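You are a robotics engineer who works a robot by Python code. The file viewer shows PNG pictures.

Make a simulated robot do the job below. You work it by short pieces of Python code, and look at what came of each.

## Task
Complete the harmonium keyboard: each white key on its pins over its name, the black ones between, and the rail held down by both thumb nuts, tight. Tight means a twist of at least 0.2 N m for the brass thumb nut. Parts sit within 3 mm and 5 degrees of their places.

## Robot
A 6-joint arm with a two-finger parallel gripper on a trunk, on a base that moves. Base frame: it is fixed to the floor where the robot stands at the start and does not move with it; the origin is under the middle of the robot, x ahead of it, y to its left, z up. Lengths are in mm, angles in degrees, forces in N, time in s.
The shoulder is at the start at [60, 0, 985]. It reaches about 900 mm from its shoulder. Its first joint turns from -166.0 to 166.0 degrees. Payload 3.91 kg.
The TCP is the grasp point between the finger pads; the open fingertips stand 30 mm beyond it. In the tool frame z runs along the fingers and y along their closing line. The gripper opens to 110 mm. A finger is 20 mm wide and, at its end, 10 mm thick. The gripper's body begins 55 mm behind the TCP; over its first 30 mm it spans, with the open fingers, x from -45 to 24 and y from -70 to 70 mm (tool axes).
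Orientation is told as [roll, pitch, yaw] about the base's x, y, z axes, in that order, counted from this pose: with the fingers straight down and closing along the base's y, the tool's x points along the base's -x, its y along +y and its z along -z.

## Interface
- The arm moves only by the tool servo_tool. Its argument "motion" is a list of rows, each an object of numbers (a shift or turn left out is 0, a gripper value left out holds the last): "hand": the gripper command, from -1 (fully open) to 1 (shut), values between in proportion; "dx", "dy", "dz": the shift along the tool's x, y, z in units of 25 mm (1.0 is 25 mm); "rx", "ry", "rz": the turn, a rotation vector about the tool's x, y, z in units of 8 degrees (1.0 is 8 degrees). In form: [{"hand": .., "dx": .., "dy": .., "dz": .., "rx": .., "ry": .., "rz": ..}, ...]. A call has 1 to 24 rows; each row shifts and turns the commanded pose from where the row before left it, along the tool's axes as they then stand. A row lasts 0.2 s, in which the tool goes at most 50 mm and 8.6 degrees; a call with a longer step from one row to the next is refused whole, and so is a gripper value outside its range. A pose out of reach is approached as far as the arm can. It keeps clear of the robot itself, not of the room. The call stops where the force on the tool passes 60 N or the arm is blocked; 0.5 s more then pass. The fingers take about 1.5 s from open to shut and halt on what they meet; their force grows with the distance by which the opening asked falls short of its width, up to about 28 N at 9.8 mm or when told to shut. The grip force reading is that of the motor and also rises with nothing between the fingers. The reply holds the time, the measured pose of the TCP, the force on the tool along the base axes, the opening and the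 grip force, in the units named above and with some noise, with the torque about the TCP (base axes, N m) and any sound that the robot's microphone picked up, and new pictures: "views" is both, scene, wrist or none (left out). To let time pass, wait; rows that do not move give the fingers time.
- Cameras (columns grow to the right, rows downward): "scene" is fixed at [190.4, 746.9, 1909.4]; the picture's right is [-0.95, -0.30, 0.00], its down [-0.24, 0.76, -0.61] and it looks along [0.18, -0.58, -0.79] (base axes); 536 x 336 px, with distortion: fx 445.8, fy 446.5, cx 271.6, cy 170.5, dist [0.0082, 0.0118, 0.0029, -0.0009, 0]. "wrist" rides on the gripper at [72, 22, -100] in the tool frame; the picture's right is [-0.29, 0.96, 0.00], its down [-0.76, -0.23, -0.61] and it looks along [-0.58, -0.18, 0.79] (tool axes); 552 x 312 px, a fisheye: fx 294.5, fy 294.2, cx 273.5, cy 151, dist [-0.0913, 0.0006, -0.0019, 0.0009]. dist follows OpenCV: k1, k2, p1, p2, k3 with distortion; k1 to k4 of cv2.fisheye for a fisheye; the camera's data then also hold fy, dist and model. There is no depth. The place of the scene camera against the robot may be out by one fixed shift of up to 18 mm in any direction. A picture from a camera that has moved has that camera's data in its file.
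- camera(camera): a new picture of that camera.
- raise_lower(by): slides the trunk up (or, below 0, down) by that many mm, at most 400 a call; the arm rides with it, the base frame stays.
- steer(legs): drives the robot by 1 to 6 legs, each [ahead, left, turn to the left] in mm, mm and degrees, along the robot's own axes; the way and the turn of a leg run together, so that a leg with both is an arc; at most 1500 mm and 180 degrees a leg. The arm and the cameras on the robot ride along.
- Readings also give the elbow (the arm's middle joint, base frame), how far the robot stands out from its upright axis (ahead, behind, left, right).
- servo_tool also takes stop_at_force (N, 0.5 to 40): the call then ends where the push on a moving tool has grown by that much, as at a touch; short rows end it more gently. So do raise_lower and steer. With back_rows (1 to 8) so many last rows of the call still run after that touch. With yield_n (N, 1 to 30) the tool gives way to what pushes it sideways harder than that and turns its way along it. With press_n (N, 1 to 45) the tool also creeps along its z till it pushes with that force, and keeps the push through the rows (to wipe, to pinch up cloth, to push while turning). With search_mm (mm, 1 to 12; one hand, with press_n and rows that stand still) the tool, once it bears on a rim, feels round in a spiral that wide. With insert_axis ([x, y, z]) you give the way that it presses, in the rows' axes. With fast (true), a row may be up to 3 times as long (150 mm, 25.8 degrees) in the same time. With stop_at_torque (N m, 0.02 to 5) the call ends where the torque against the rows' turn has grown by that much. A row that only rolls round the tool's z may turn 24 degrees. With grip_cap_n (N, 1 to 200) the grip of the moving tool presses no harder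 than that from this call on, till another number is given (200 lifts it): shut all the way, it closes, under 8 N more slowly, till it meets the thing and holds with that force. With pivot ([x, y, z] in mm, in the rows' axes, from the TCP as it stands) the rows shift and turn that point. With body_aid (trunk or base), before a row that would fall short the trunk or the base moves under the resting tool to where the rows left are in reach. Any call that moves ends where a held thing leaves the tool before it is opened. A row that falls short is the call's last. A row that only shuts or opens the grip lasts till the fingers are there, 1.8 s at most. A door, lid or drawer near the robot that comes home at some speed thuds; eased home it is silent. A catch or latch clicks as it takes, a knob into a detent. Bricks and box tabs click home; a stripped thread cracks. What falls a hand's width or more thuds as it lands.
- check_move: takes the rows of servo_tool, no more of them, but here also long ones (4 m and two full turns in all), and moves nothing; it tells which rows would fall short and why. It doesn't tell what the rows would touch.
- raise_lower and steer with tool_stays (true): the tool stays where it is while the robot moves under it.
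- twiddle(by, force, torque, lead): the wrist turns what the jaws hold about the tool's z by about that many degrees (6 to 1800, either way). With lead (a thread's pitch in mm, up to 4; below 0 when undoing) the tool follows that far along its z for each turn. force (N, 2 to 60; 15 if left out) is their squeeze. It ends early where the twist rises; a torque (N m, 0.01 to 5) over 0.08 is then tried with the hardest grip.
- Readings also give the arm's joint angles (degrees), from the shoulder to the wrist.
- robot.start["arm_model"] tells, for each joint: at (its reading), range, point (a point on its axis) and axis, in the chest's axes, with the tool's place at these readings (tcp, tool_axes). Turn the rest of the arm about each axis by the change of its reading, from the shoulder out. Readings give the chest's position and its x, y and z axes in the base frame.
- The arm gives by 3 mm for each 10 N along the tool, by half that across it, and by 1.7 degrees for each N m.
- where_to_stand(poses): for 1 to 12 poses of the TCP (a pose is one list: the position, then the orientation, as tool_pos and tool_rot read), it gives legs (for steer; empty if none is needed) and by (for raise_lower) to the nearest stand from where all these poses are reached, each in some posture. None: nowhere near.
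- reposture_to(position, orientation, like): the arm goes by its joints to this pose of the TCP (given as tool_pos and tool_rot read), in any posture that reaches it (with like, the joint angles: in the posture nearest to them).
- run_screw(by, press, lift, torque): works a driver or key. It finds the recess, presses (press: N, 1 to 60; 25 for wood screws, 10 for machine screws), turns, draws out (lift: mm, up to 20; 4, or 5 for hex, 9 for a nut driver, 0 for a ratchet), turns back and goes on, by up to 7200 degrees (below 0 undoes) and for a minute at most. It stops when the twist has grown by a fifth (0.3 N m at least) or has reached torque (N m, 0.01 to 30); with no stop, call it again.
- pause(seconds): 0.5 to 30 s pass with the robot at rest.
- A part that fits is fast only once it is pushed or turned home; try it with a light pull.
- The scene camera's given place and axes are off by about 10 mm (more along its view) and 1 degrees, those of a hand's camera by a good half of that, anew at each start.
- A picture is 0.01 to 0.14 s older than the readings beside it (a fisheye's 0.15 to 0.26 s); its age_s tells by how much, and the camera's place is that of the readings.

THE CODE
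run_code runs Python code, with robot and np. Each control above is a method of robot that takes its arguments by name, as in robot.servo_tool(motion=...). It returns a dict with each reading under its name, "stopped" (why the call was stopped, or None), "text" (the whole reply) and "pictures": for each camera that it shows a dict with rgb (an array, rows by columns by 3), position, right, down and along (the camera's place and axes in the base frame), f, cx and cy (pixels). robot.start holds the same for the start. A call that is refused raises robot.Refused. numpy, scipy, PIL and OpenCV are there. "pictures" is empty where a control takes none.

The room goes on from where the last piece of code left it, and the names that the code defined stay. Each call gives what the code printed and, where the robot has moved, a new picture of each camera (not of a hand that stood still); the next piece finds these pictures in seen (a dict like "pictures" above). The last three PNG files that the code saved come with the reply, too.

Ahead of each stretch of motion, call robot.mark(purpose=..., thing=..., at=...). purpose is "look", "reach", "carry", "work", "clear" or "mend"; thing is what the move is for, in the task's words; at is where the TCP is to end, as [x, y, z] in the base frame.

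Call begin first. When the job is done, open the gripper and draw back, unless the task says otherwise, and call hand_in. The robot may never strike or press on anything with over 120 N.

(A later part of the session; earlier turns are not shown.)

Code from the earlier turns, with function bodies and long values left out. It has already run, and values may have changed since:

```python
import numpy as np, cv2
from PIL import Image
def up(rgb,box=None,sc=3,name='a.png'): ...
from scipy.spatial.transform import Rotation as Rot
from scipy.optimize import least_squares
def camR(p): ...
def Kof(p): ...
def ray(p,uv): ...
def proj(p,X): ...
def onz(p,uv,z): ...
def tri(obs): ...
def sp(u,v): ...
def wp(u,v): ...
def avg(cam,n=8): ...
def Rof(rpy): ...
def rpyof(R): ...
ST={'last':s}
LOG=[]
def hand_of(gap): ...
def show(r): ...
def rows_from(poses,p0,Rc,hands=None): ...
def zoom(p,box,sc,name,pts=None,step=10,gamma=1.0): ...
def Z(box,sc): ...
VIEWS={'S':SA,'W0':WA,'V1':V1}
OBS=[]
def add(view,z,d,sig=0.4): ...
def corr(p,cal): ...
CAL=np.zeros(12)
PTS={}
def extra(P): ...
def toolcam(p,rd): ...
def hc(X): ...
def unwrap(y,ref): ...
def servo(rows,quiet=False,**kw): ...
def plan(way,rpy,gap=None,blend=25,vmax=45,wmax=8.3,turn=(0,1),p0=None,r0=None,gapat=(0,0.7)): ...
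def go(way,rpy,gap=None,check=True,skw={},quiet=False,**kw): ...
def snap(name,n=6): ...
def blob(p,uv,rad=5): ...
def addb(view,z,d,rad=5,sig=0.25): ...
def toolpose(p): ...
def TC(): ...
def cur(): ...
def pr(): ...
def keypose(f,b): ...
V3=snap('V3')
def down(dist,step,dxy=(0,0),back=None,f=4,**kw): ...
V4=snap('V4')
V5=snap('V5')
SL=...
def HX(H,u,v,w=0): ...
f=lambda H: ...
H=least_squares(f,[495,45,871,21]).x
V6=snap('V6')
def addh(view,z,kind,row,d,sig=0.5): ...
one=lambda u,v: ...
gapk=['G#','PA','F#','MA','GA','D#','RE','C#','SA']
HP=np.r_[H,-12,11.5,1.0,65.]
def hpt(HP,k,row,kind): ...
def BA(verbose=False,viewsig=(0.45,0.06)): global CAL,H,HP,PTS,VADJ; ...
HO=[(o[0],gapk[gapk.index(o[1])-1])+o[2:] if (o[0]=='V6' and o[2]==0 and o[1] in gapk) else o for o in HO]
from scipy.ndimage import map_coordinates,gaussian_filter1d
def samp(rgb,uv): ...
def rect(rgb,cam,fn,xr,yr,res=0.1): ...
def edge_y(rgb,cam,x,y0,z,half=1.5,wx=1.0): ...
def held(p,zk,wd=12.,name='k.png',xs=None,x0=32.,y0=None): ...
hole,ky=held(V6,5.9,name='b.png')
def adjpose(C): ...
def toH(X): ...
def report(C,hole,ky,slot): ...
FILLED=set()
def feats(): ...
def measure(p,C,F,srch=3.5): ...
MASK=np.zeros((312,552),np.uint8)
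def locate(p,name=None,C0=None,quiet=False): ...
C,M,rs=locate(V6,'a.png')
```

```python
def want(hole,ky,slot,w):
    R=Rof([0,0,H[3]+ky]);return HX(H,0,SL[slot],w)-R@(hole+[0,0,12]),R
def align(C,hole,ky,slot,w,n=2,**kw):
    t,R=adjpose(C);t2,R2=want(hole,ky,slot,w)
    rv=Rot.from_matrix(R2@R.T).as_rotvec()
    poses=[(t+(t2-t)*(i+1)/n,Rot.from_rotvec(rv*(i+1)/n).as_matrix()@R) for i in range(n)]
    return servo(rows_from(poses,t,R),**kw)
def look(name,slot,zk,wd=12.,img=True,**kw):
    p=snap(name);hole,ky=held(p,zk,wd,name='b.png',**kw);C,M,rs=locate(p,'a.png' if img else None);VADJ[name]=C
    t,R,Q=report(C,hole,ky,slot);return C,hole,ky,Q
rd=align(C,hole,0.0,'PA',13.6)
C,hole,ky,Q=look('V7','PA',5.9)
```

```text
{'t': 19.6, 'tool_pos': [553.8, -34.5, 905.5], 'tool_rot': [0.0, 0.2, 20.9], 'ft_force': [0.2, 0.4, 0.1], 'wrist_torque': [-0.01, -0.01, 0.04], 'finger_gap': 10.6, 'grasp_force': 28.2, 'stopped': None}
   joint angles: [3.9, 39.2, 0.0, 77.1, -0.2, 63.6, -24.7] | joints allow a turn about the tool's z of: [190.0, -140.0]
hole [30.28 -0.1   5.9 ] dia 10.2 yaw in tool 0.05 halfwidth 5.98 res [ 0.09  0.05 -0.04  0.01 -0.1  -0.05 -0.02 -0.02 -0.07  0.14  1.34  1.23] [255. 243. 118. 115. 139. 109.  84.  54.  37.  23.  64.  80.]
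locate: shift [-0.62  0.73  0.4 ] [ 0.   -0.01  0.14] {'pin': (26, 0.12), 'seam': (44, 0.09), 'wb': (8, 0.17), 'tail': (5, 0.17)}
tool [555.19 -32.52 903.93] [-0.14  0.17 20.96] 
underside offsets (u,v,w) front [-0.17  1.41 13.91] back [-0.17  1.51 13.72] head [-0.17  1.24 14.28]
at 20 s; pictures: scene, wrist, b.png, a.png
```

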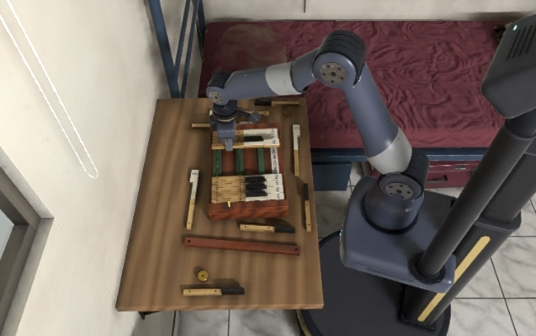

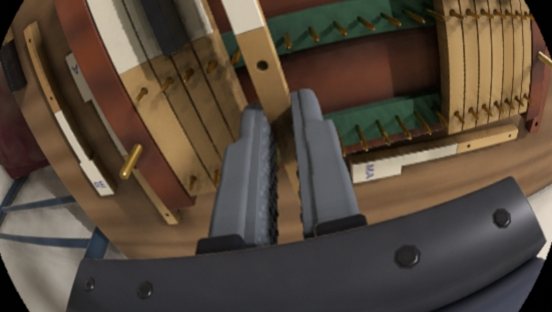

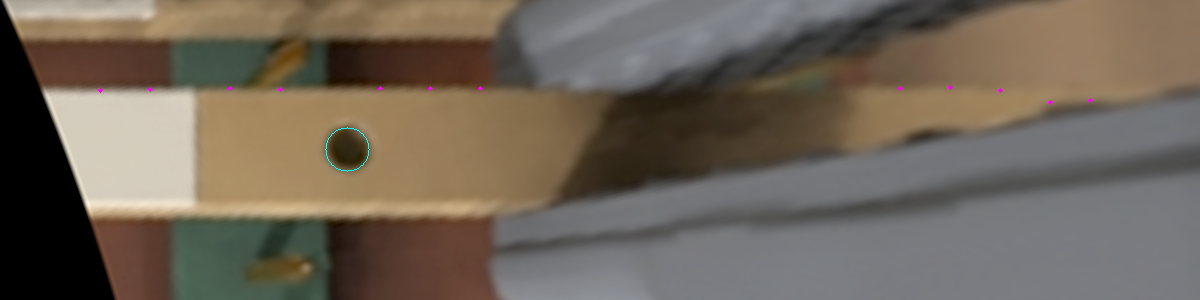

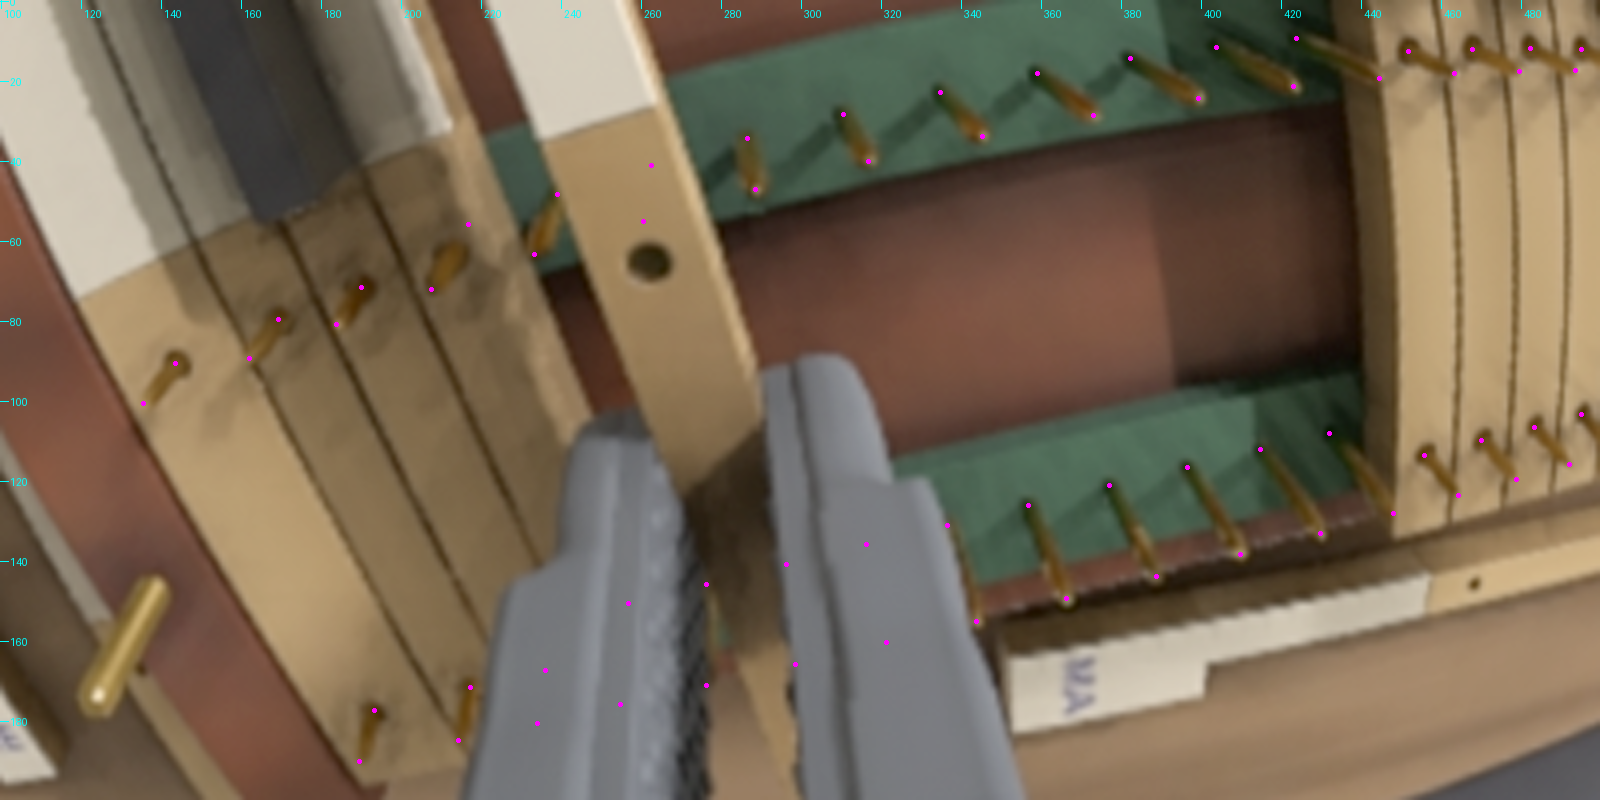

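```python
def insert(C,hole,ky,slot,w_end,step=2.5,f=4,first=0.8,**kw):
    t,R=adjpose(C);t2,R2=want(hole,ky,slot,w_end)
    p1=np.r_[t2[:2],t[2]-first];n=int(np.ceil((p1[2]-t2[2])/step))
    poses=[(p1,R2)]+[(p1+(t2-p1)*(i+1)/n,R2) for i in range(n)]
    return servo(rows_from(poses,t,R),stop_at_force=f,**kw)
rd=insert(C,hole,ky,'PA',-12.5)
C,hole,ky,Q=look('V8','PA',5.9)
```

```text
{'t': 22.3, 'tool_pos': [553.3, -33.3, 877.6], 'tool_rot': [0.0, -0.4, 20.3], 'ft_force': [-0.3, -1.0, -0.6], 'wrist_torque': [0.03, -0.04, -0.02], 'finger_gap': 10.6, 'grasp_force': 27.9, 'stopped': None}
   joint angles: [4.0, 41.3, 0.0, 78.8, 0.0, 59.5, -24.4] | joints allow a turn about the tool's z of: [190.0, -140.0]
hole [30.04 -0.27  5.9 ] dia 9.6 yaw in tool 0.24 halfwidth 5.9 res [ 0.07  0.06 -0.06 -0.07 -0.04  0.    0.01  0.01  0.01  0.01  1.52  1.49] [305. 282. 171. 172.  92. 123. 114. 119. 113.  95.  29.  67.]
locate: shift [-1.03 -0.36  0.93] [-0.    0.04  0.19] {'pin': (25, 0.13), 'seam': (38, 0.05), 'wb': (7, 0.21), 'tail': (2, 0.35)}
tool [555.36 -33.49 878.84] [-0.15 -0.29 20.53] 
underside offsets (u,v,w) front [  0.03   0.5  -11.42] back [  0.02  -0.1  -11.09] head [  0.03   1.6  -12.02]
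at 22 s; pictures: scene, wrist, b.png, a.png
```

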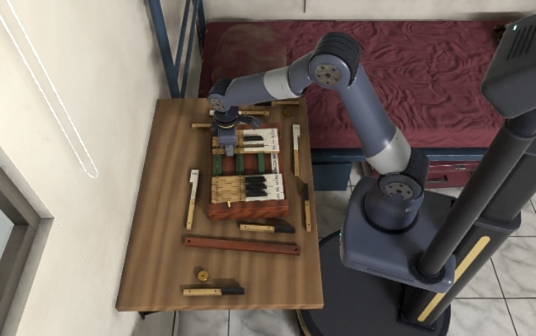

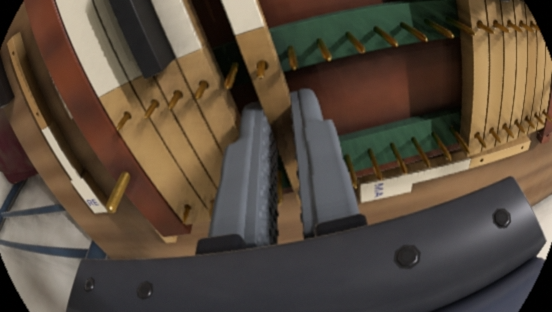

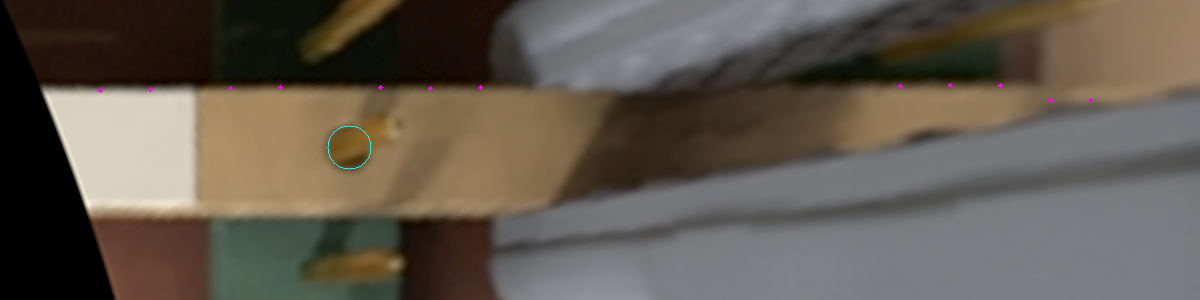

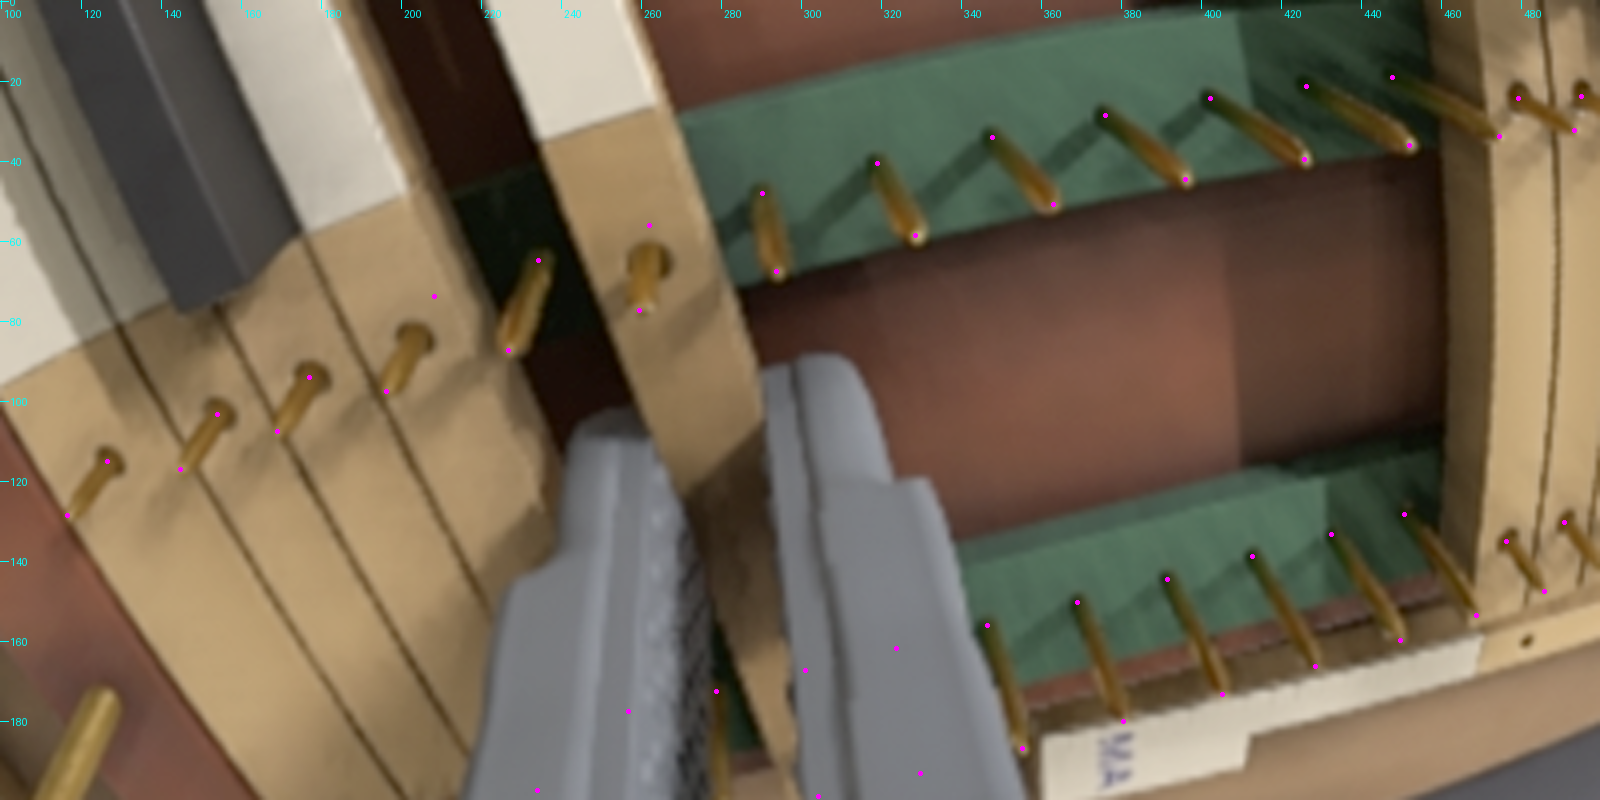

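```python
Rc=Rof([0,0.05,-0.03])
for m,tg in [((0,0.1,-0.1),(0,0,15)),((0.1,0,15.1),(0,0,190.6)),((0.36,-0.06,190.41),(0,0,190.82)),((0.1,0.1,190.85),(0,0,20.62)),((0.39,0.06,20.96),(0,0,20.82)),((-0.14,0.17,20.96),(0,0,20.87))]:
    Rc=Rc@Rof(m).T@Rof(tg);print(rpyof(Rc).round(2))
t,R=adjpose(C)
CMD={'p':t+np.array([0,0,-0.8]),'R':Rc}
import re
def servo(rows,quiet=False,**kw):
    rd=robot.servo_tool(motion=rows,**kw);ST['last']=rd;LOG.append((rows,rd))
    n=len(rows)
    if rd['stopped']:
        m=re.search(r'row (\d+)',rd['stopped']);n=int(m.group(1)) if m else n
    for w in rows[:n]:
        CMD['p']=CMD['p']+CMD['R']@np.array([w.get('dx',0),w.get('dy',0),w.get('dz',0)])*25
        CMD['R']=CMD['R']@Rot.from_rotvec(np.array([w.get('rx',0),w.get('ry',0),w.get('rz',0)])*8,degrees=True).as_matrix()
    t,rp=cur()
    if rd['stopped'] or 'press_n' in kw: CMD['p'][2]=t[2]
    e=t-CMD['p'];er=Rot.from_matrix(Rof(rp)@CMD['R'].T).as_rotvec(degrees=True)
    if not quiet: show(rd);print('   pose',t.round(1),rp.round(2),'minus commanded',e.round(1),er.round(2))
    return rd
def cmdpose():
    rp=rpyof(CMD['R']);rp[2]=unwrap(rp[2],ST['yaw']);return CMD['p'].copy(),rp
def go(way,rpy,gap=None,check=True,skw={},quiet=False,pre=[],post=[],**kw):
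    p0,r0=cmdpose()
    rows=pre+plan(way,rpy,gap,p0=p0,r0=r0,**kw)+post
    if check:
        t=robot.check_move(motion=rows[:24])['text']
        if 'every row' not in t: print(t);raise RuntimeError('reach')
    k=int(np.ceil(len(rows)/24));m=int(np.ceil(len(rows)/k))
    for i in range(0,len(rows),m):
        rd=servo(rows[i:i+m],quiet=quiet or i+m<len(rows),**skw)
        if rd['stopped']: print('STOPPED',rd['stopped']);break
    ST['yaw']=rpy[2]
    if gap is not None: ST['gap']=gap
    return rd
rd=servo([dict(rz=-0.45/8,dz=0.5/25)])
C,hole,ky,Q=look('V9','PA',5.9,img=False)
```

```text
[-1.000e-02 -5.000e-02  1.507e+01]
[ 1.1000e-01  6.0000e-02 -1.6943e+02]
[-2.5000e-01  1.2000e-01 -1.6902e+02]
[ 0.34 -0.08 20.75]
[-0.05 -0.14 20.61]
[ 0.09 -0.31 20.52]
{'t': 22.6, 'tool_pos': [553.3, -33.2, 877.2], 'tool_rot': [-0.1, -0.2, 20.9], 'ft_force': [0.7, -0.1, 0.6], 'wrist_torque': [-0.04, 0.08, -0.02], 'finger_gap': 10.6, 'grasp_force': 28.0, 'stopped': None}
   joint angles: [4.0, 41.4, 0.0, 78.7, 0.0, 59.6, -24.8] | joints allow a turn about the tool's z of: [190.0, -140.0]
   pose [554.4 -34.3 877.8] [-0.1  -0.2  20.72] minus commanded [-1.  -0.8  0.2] [-0.22  0.04 -0.25]
hole [30.11 -0.13  5.9 ] dia 9.3 yaw in tool 0.22 halfwidth 6.04 res [ 0.08  0.06 -0.05 -0.06 -0.04 -0.02 -0.   -0.01 -0.02 -0.01  0.08  1.53] [296. 276. 168. 167.  90. 115. 108. 116. 111.  98.  34.  59.]
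locate: shift [0.89 1.03 0.  ] [ 0.02  0.13 -0.08] {'pin': (25, 0.22), 'seam': (37, 0.05), 'wb': (7, 0.11), 'tail': (1, 0.77)}
tool [555.36 -33.49 877.81] [-0.16 -0.2  20.57] 
underside offsets (u,v,w) front [ -0.08   0.61 -12.4 ] back [ -0.08   0.08 -12.18] head [ -0.07   1.59 -12.82]
at 23 s; pictures: scene, wrist, b.png
```

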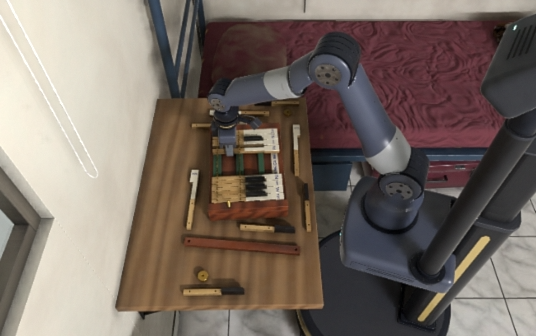

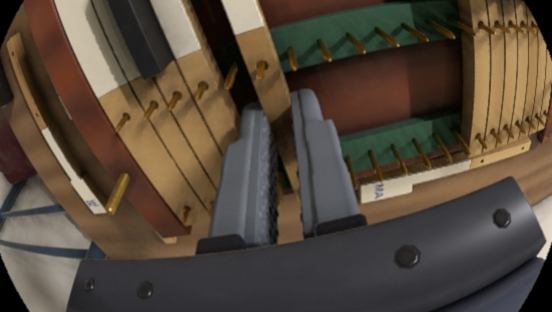

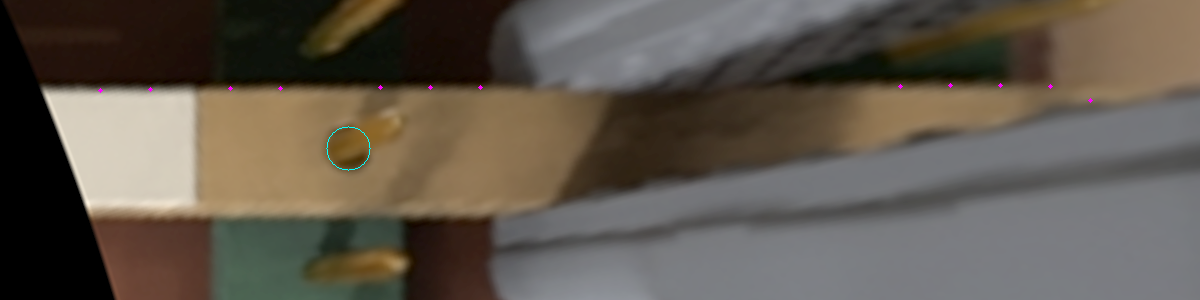

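```python
def release(gap=15,pre=[]):
    rd=servo(pre+[dict(hand=hand_of(gap))]);ST['gap']=gap;return rd
robot.mark(purpose='clear',thing='white key PA',at=(CMD['p']+[0,0,50]).tolist())
rd=release(15,[dict(rz=-0.35/8),dict()])
FILLED.add('PA')
c,h,L=keypose(PTS['MAf'],PTS['MAb']);print(c,h)
p0=CMD['p'].copy()
def offs(h,dx): a=np.radians(h);return np.array([np.cos(a),np.sin(a),0])*dx
g=c+offs(h,-1.0);g[2]=831.8
robot.mark(purpose='reach',thing='white key MA',at=g.tolist())
rd=go([np.r_[p0[:2],935],np.r_[g[:2],935],np.r_[g[:2],852],],[0,0,h],26,turn=(0.14,0.8),blend=30,gapat=(0.25,0.6),post=[dict(dz=12/25),dict(dz=6/25),dict(dz=2.2/25)])
p=snap('V10');up(p['rgb'],None,3,'a.png')
```

```text
{'t': 23.4, 'tool_pos': [555.1, -35.3, 876.5], 'tool_rot': [-0.1, -0.4, 21.3], 'ft_force': [0.6, 0.2, -0.8], 'wrist_torque': [0.04, -0.02, -0.02], 'finger_gap': 14.6, 'grasp_force': 0.1, 'stopped': None}
   mean force: [-0.17, 0.52, 0.6] | joint angles: [4.1, 41.4, 0.0, 78.7, 0.1, 59.4, -25.4] | joints allow a turn about the tool's z of: [190.0, -140.0]
   pose [555.  -33.8 878.5] [-0.07 -0.42 21.23] minus commanded [-0.3 -0.3  0.9] [-0.11 -0.16 -0.09]
[596.44802794 180.05869811 825.72077592] 106.25213667049722
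{'t': 27.3, 'tool_pos': [596.3, 177.4, 830.3], 'tool_rot': [0.0, 0.2, 106.6], 'ft_force': [-0.2, 0.4, 1.2], 'wrist_torque': [0.02, -0.01, 0.02], 'finger_gap': 25.0, 'grasp_force': 0.1, 'stopped': None}
   joint angles: [-18.4, 54.8, 0.0, 62.8, -0.2, 62.4, -87.9] | joints allow a turn about the tool's z of: [260.0, -80.0]
   pose [596.5 179.6 831. ] [  0.2    0.24 106.51] minus commanded [-0.2  0.5 -0.8] [-0.29  0.12  0.26]
at 27 s; pictures: scene, wrist, a.png
```

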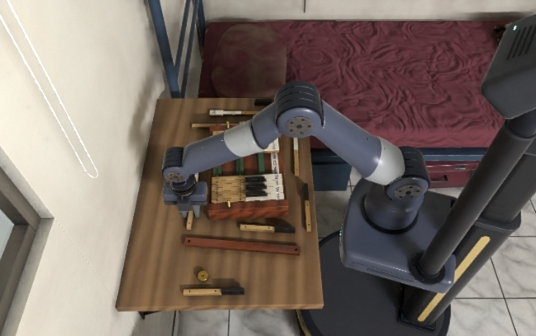

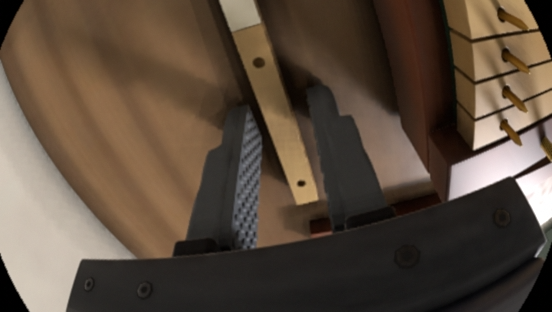

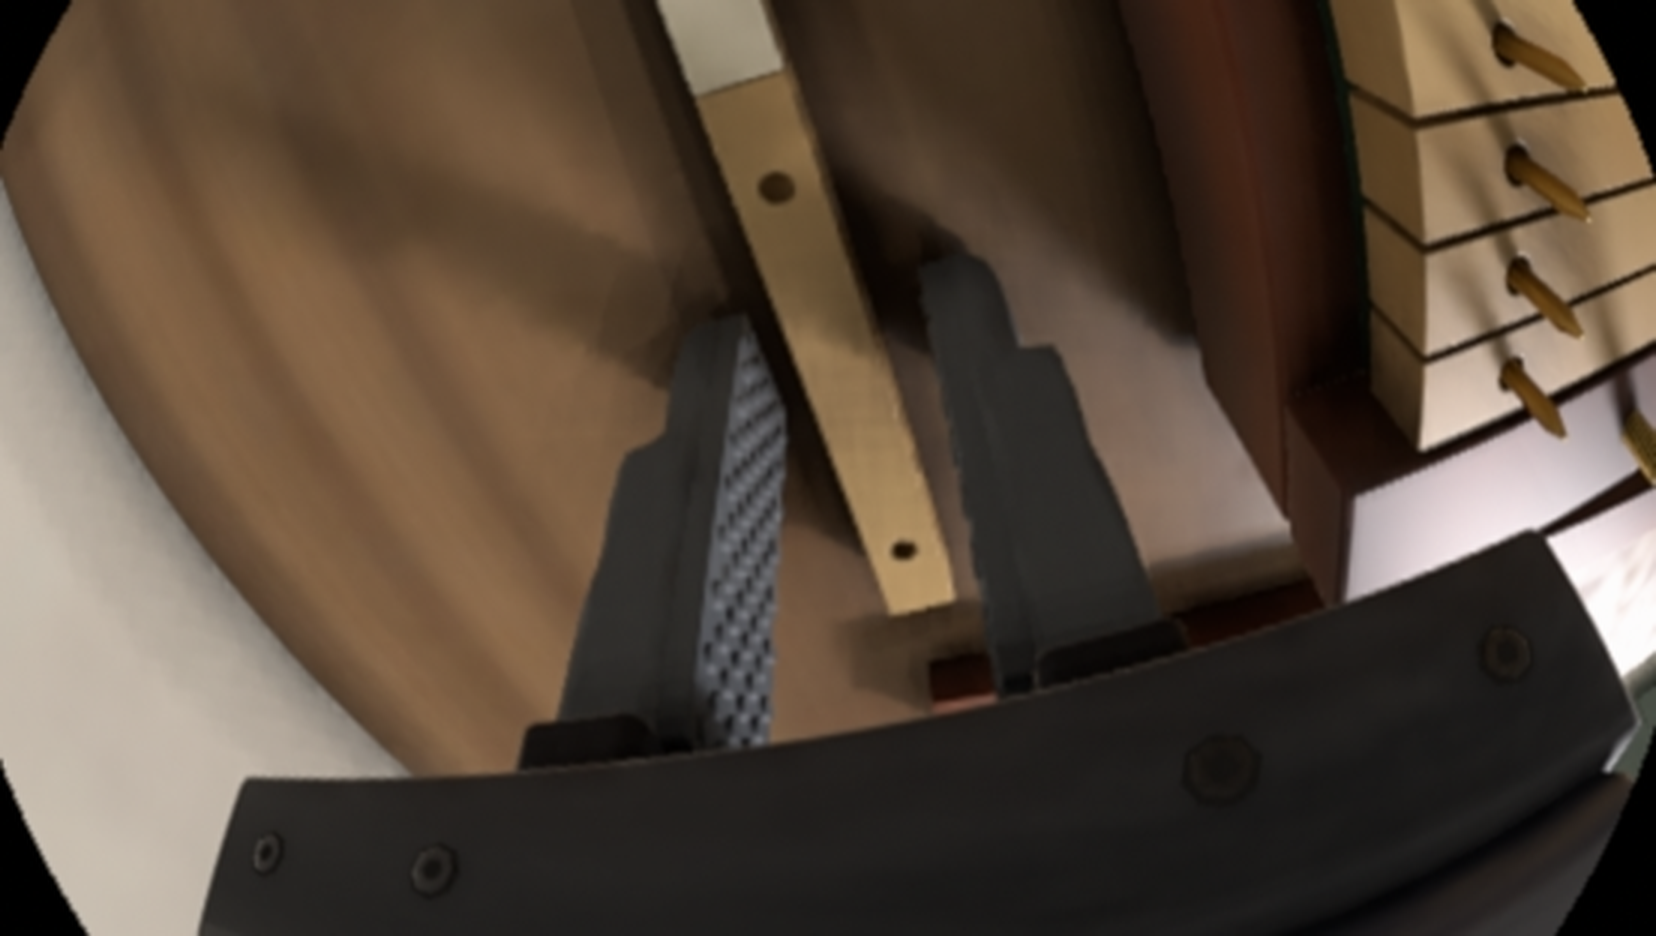

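```python
from scipy.optimize import brentq
def pregrip(p,z0,x0=31.):
    T=TC();uv=proj(T,[[x0,0,z0],[x0-65,0,z0]]);a,da=blob(p,uv[0],11);a,da=blob(p,a,9);b,db=blob(p,uv[1],8);b,db=blob(p,b,6)
    z=brentq(lambda z:np.linalg.norm(np.diff(onz(T,[a,b],z),axis=0))-65,-20,60);P=onz(T,[a,b],z)
    print('pregrip',P.round(2).tolist(),'dia',round(da,1),round(db,1));return z,P,(a,b)
print(pregrip(V4,4.3,30.5)[0],pregrip(V3,23.2,31.5)[0])
zk,P,ab=pregrip(VIEWS['V10'],5.5)
OBS+= [('V10','MAf',*ab[0],0.25),('V10','MAb',*ab[1],0.25)]
rd=servo([dict(hand=1.0)]);ST['gap']=0
p=snap('V11');hole,ky=held(p,zk,name='b.png')
```

```text
pregrip [[30.81, 0.17, 3.69], [-34.19, 0.05, 3.69]] dia 11.0 6.8
pregrip [[31.31, -0.56, 22.84], [-33.69, -0.7, 22.84]] dia 9.6 6.2
3.6932862306980105 22.844520220787842
pregrip [[32.46, -0.83, 3.83], [-32.54, -1.01, 3.83]] dia 11.0 6.9
{'t': 28.0, 'tool_pos': [596.3, 177.7, 830.3], 'tool_rot': [0.1, -0.2, 106.5], 'ft_force': [0.2, -0.1, 1.1], 'wrist_torque': [0.04, 0.01, 0.0], 'finger_gap': 10.3, 'grasp_force': 27.7, 'stopped': None}
   mean force: [-0.01, 0.05, 0.23] | joint angles: [-18.3, 54.9, 0.0, 62.8, 0.3, 62.5, -88.3] | joints allow a turn about the tool's z of: [260.0, -80.0]
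   pose [597.  180.1 830.9] [  0.27  -0.23 106.5 ] minus commanded [ 0.3  1.  -0.9] [0.15 0.32 0.25]
hole [32.53 -0.25  3.83] dia 11.2 yaw in tool -0.06 halfwidth 5.72 res [ 0.06  0.03 -0.    0.03 -0.06 -0.06 -0.06 -0.02 -0.02  0.06  0.01  0.01] [246. 245. 178. 175. 118. 103.  76. 147. 121.  83.  76.  86.]
at 28 s; pictures: scene, wrist, b.png
```

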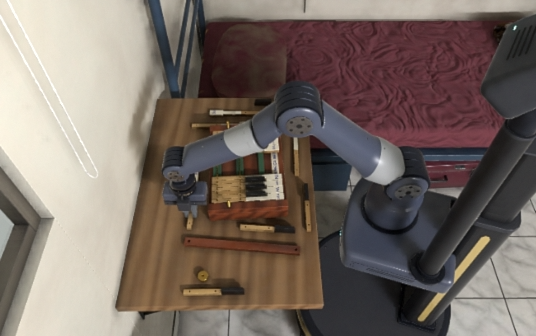

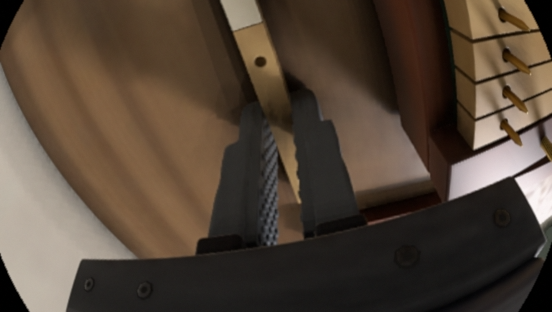

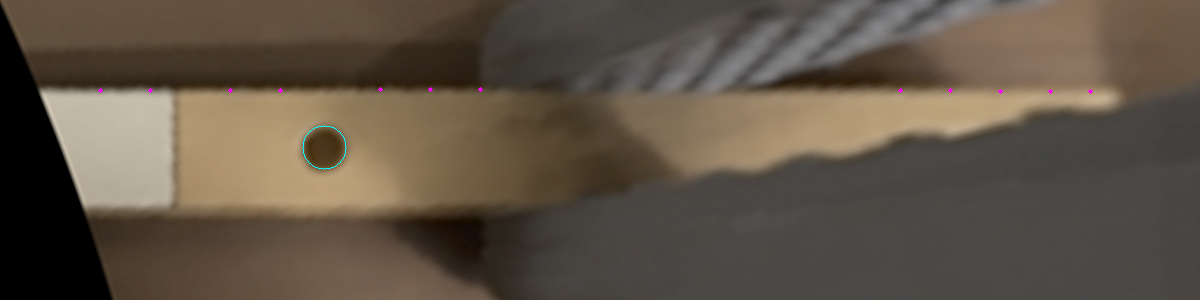

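```python
def carry(slot,hole,thing,w=15.,dyaw=0.,zc=938,turn=(0.17,0.85)):
    p0=CMD['p'].copy();t2,R2=want(hole,dyaw,slot,w)
    robot.mark(purpose='carry',thing=thing,at=(t2-[0,0,w+12]).tolist())
    return go([np.r_[p0[:2],zc],np.r_[t2[:2],zc],t2+[0,0,4]],[0,0,unwrap(H[3]+dyaw,0)],turn=turn,blend=28,post=[dict(dz=4/25)])
rd=carry('MA',hole,'white key MA',dyaw=-0.3)
C,hole,ky,Q=look('V12','MA',zk)
```

```text
{'t': 31.4, 'tool_pos': [549.2, -10.4, 903.3], 'tool_rot': [-0.1, 0.0, 20.7], 'ft_force': [0.3, -0.1, 1.1], 'wrist_torque': [-0.02, 0.03, 0.03], 'finger_gap': 10.3, 'grasp_force': 28.2, 'stopped': None}
   joint angles: [1.3, 38.5, 0.0, 78.6, 0.0, 62.8, -22.0] | joints allow a turn about the tool's z of: [190.0, -150.0]
   pose [550.1 -11.6 902.6] [ 3.000e-02 -2.000e-02  2.082e+01] minus commanded [ 1.1 -2.  -0.4] [ 0.03 -0.    0.3 ]
hole [33.01  0.11  3.83] dia 10.6 yaw in tool 0.03 halfwidth 5.94 res [ 0.04  0.11 -0.04 -0.04 -0.05 -0.02 -0.04 -0.02 -0.04  0.11  1.32  1.27] [259. 249. 178. 189. 190. 155. 130.  98.  77.  71. 106.  99.]
locate: shift [0.27 1.55 0.24] [-0.   -0.    0.09] {'pin': (26, 0.13), 'seam': (49, 0.1), 'wb': (7, 0.34), 'tail': (5, 0.07)}
tool [550.39 -10.08 902.84] [-2.000e-02  0.000e+00  2.089e+01] 
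underside offsets (u,v,w) front [ 0.63 -0.77 14.81] back [ 0.63 -0.72 14.8 ] head [ 0.63 -0.86 14.82]
at 31 s; pictures: scene, wrist, b.png, a.png
```

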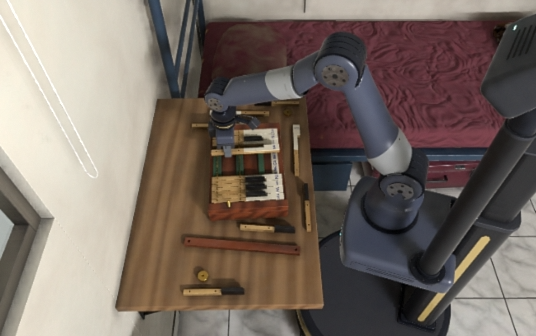

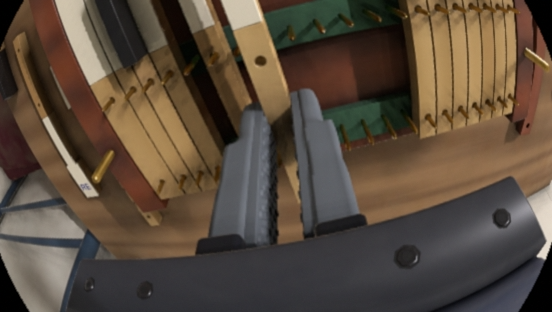

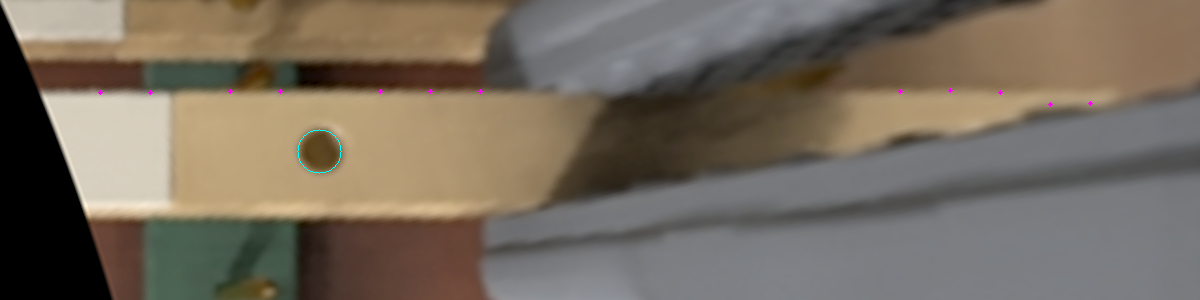

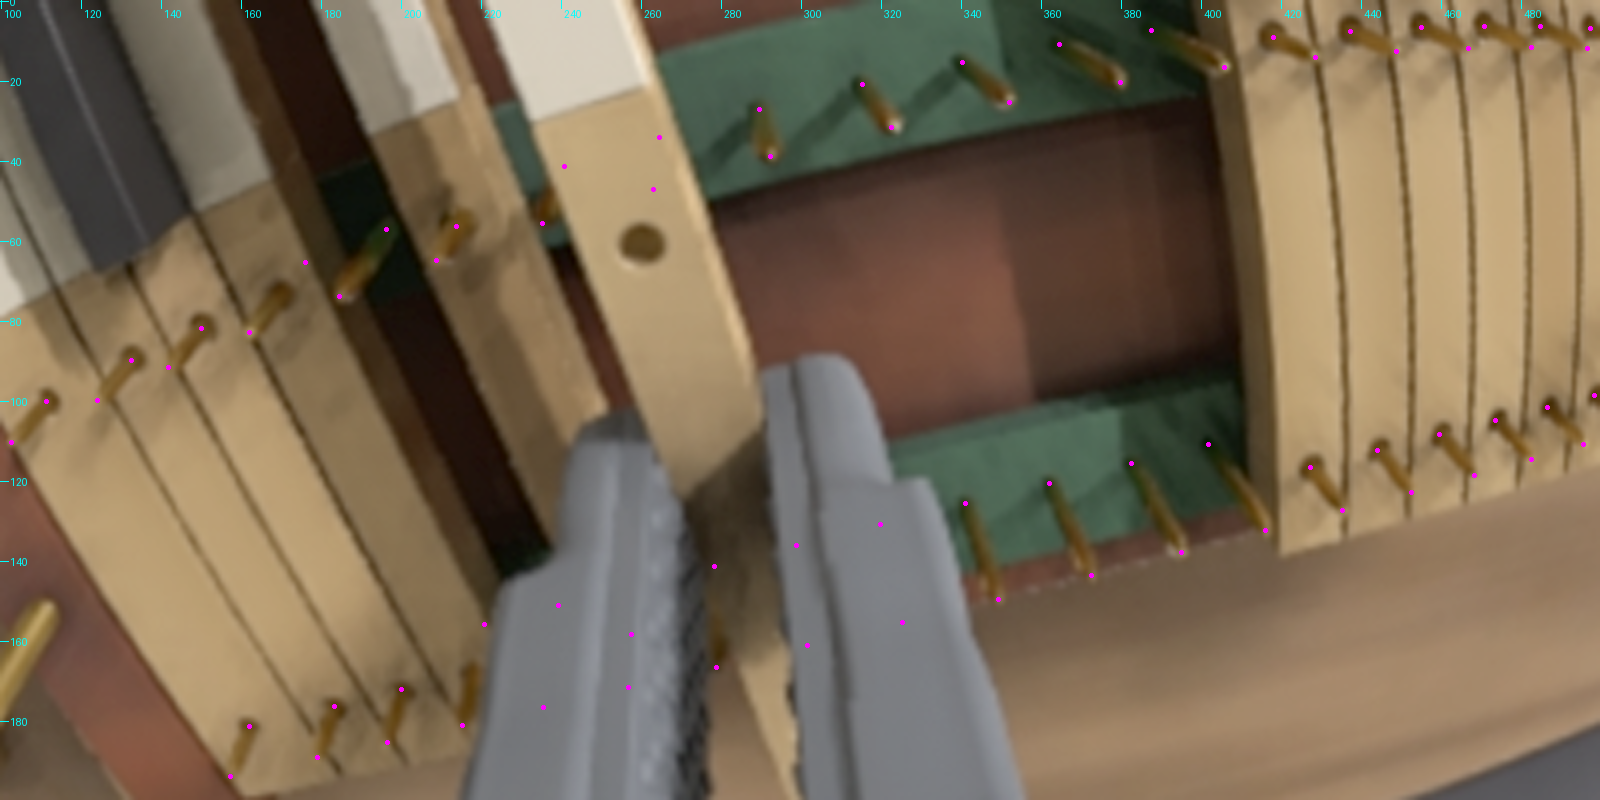

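```python
def insert(C,hole,ky,slot,w_end,step=2.5,f=4,first=0.8,dv=0.,du=0.,dyaw=None,**kw):
    # shift only (the wrist's angle is left as it is unless dyaw is given)
    t,R=adjpose(C);d=np.array([np.cos(np.radians(ky)),np.sin(np.radians(ky)),0])
    mid=t+R@(hole-32.5*d+[0,0,12]);dl=HX(H,32.5+du,SL[slot]+dv,w_end)-mid
    p0,R1=CMD['p'].copy(),CMD['R'].copy()
    R2=R1 if dyaw is None else Rot.from_euler('z',dyaw,degrees=True).as_matrix()@R1
    p1=p0+np.r_[dl[:2],-first];p2=p0+dl;n=int(np.ceil((p1[2]-p2[2])/step))
    poses=[(p1,R2)]+[(p1+(p2-p1)*(i+1)/n,R2) for i in range(n)]
    return servo(rows_from(poses,p0,R1),stop_at_force=f,**kw)
rd=insert(C,hole,ky,'MA',-12.0,dv=0.1,step=3)
C,hole_,ky_,Q=look('V13','MA',zk)
```

```text
{'t': 34.2, 'tool_pos': [547.5, -10.3, 876.2], 'tool_rot': [-0.1, -0.1, 20.7], 'ft_force': [0.6, 0.3, -0.6], 'wrist_torque': [0.01, -0.03, -0.02], 'finger_gap': 10.3, 'grasp_force': 28.4, 'stopped': "stopped in row 10: the force on the tool changed by as much as was asked; the commanded pose now lies on the row's line, as far along as the tool got"}
   joint angles: [1.3, 40.5, 0.0, 80.4, 0.0, 58.9, -22.0] | joints allow a turn about the tool's z of: [190.0, -150.0] | stopped in row 10: the force on the tool changed by as much as was asked; the commanded pose now lies on the row's line, as far along as the tool got
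   pose [547.9  -9.3 877.3] [ 0.   -0.05 20.72] minus commanded [-0.2 -0.2  0. ] [ 0.02 -0.05  0.21]
hole [32.36 -0.32  3.83] dia 11.4 yaw in tool 0.13 halfwidth 5.58 res [ 0.07  0.06 -0.05 -0.03  0.   -0.03 -0.02 -0.05 -0.04 -0.1   0.09  0.1 ] [287. 261. 208. 201. 148. 143. 142. 137. 131.  85.  68.  65.]
locate: shift [ 0.82 -0.55 -0.83] [0.02 0.01 0.15] {'pin': (27, 0.23), 'seam': (49, 0.06), 'wb': (7, 0.38), 'tail': (4, 0.35)}
tool [548.75  -9.85 876.45] [-0.1  -0.04 20.84] 
underside offsets (u,v,w) front [ -0.15  -0.39 -11.61] back [ -0.15  -0.51 -11.56] head [ -0.15  -0.17 -11.69]
at 34 s; pictures: scene, wrist, b.png, a.png
```

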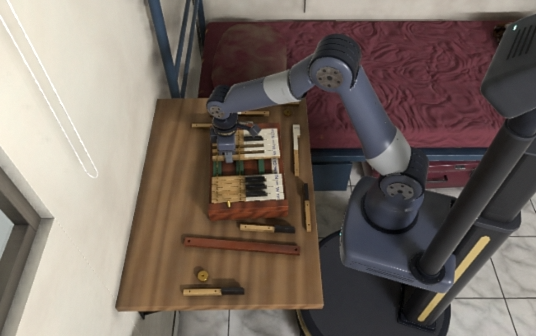

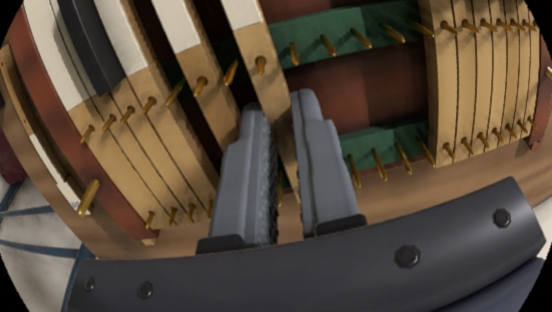

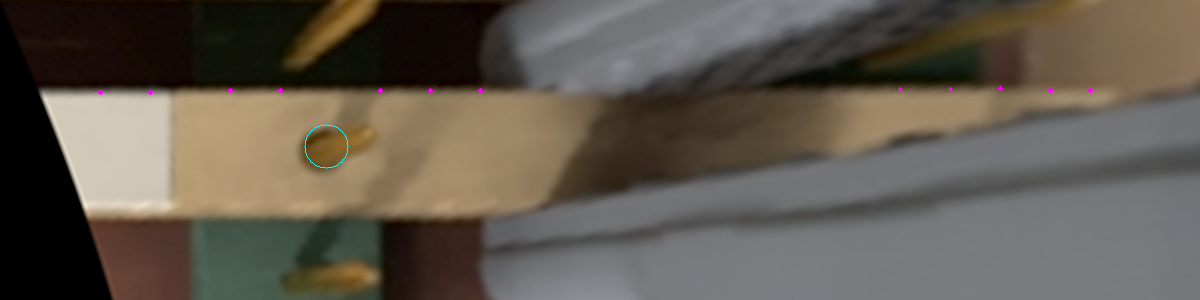

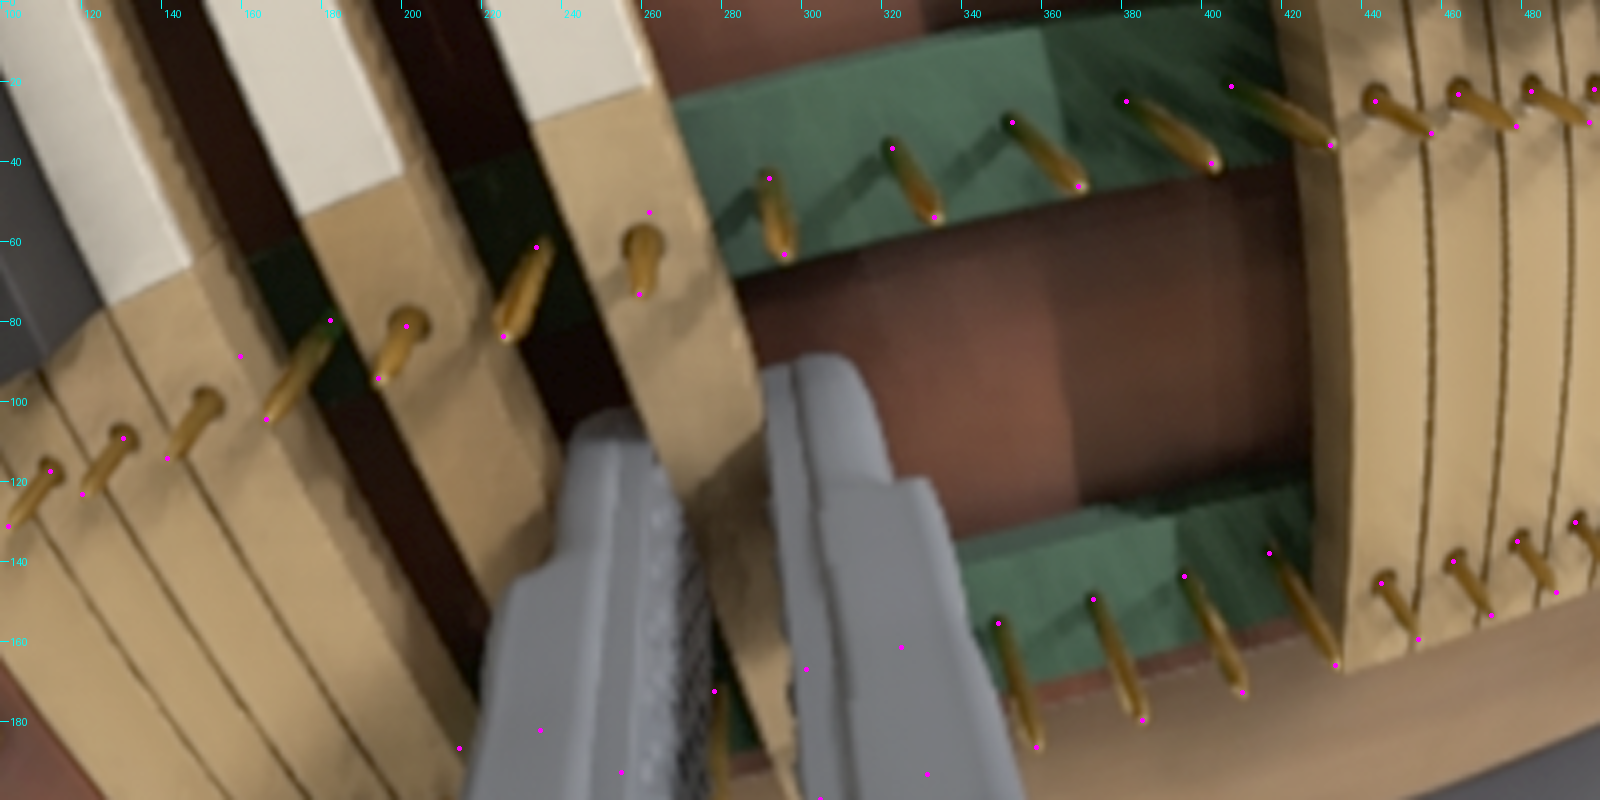

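```python
sol=BA()
print('case front corners',toH(onz(VADJ['W0'],[(360.3,103.5),(495.5,18.5)],813.7)).round(1))
o=[o for o in OBS if o[1]=='GAf'][0];GAf=onz(VADJ['W0'],o[2:4],PTS['GAb'][2])[0]
c,h,L=keypose(GAf,PTS['GAb']);print(c,h,L,toH(c))
def pick(c,h,thing,zk,gap=24,dx=-1.0,zc=935,turn=(0.14,0.8),blend=30):
    p0=CMD['p'].copy();g=c+offs(h,dx);g[2]=c[2]+zk
    robot.mark(purpose='reach',thing=thing,at=g.tolist())
    return go([np.r_[p0[:2],zc],np.r_[g[:2],zc],g+[0,0,20]],[0,0,h],gap,turn=turn,blend=blend,gapat=(0.3,0.6),post=[dict(dz=12/25),dict(dz=6/25),dict(dz=2/25)])
robot.mark(purpose='clear',thing='white key MA',at=(CMD['p']+[0,0,50]).tolist())
rd=release(15);FILLED.add('MA')
rd=pick(c,h,'white key GA',11.2,gap=22)
p=snap('V14');zk,P,ab=pregrip(p,10.5);up(p['rgb'],None,2,'a.png')
```

```text
cal [-3.8   5.41  3.55  0.08  0.23 -0.38  2.8  -0.28  1.82  0.75 -0.45 -0.19] 
sd [0.68 2.77 3.63 0.1  0.11 0.14 5.4  5.08 4.56 0.21 0.25 0.19] cost 39.6 80 78 
HP [493.228  46.817 871.982  20.856 -11.575  11.636   0.999  65.005] [0.44 0.67 4.55 0.18 0.23 0.21 0.   0.09] T [  66.92   16.49 -100.48]
case front corners [[-125.3 -199.3  -58.3]
 [-125.2  115.8  -58.3]]
[358.91127584 -87.22191425 825.58761414] 107.02963253681219 65.09619891954655 [[-173.23667123  -77.43762364  -46.39481119]]
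{'t': 34.8, 'tool_pos': [547.6, -11.1, 876.4], 'tool_rot': [-0.1, 0.0, 20.7], 'ft_force': [0.3, 0.9, -0.3], 'wrist_torque': [-0.02, -0.01, -0.02], 'finger_gap': 14.4, 'grasp_force': 0.0, 'stopped': None}
   mean force: [0.11, 0.2, -0.21] | joint angles: [1.3, 40.5, 0.0, 80.5, 0.0, 58.9, -22.1] | joints allow a turn about the tool's z of: [190.0, -150.0]
   pose [548.2  -9.8 876.7] [-1.000e-02 -7.000e-02  2.073e+01] minus commanded [ 0.1 -0.7 -0.6] [ 0.01 -0.07  0.21]
{'t': 38.5, 'tool_pos': [357.3, -90.3, 838.0], 'tool_rot': [0.1, 0.1, 107.1], 'ft_force': [0.1, -0.8, -0.3], 'wrist_torque': [0.01, -0.02, 0.01], 'finger_gap': 21.9, 'grasp_force': 0.0, 'stopped': None}
   joint angles: [16.7, 25.4, 0.0, 116.7, -0.1, 37.9, -123.7] | joints allow a turn about the tool's z of: [290.0, -50.0]
   pose [360.3 -88.5 836. ] [8.0000e-02 6.0000e-02 1.0698e+02] minus commanded [ 1.1 -0.3 -0.8] [-0.09  0.06 -0.05]
pregrip [[32.05, -0.25, 12.26], [-32.95, -0.33, 12.26]] dia 10.2 6.8
at 39 s; pictures: scene, wrist, a.png
```

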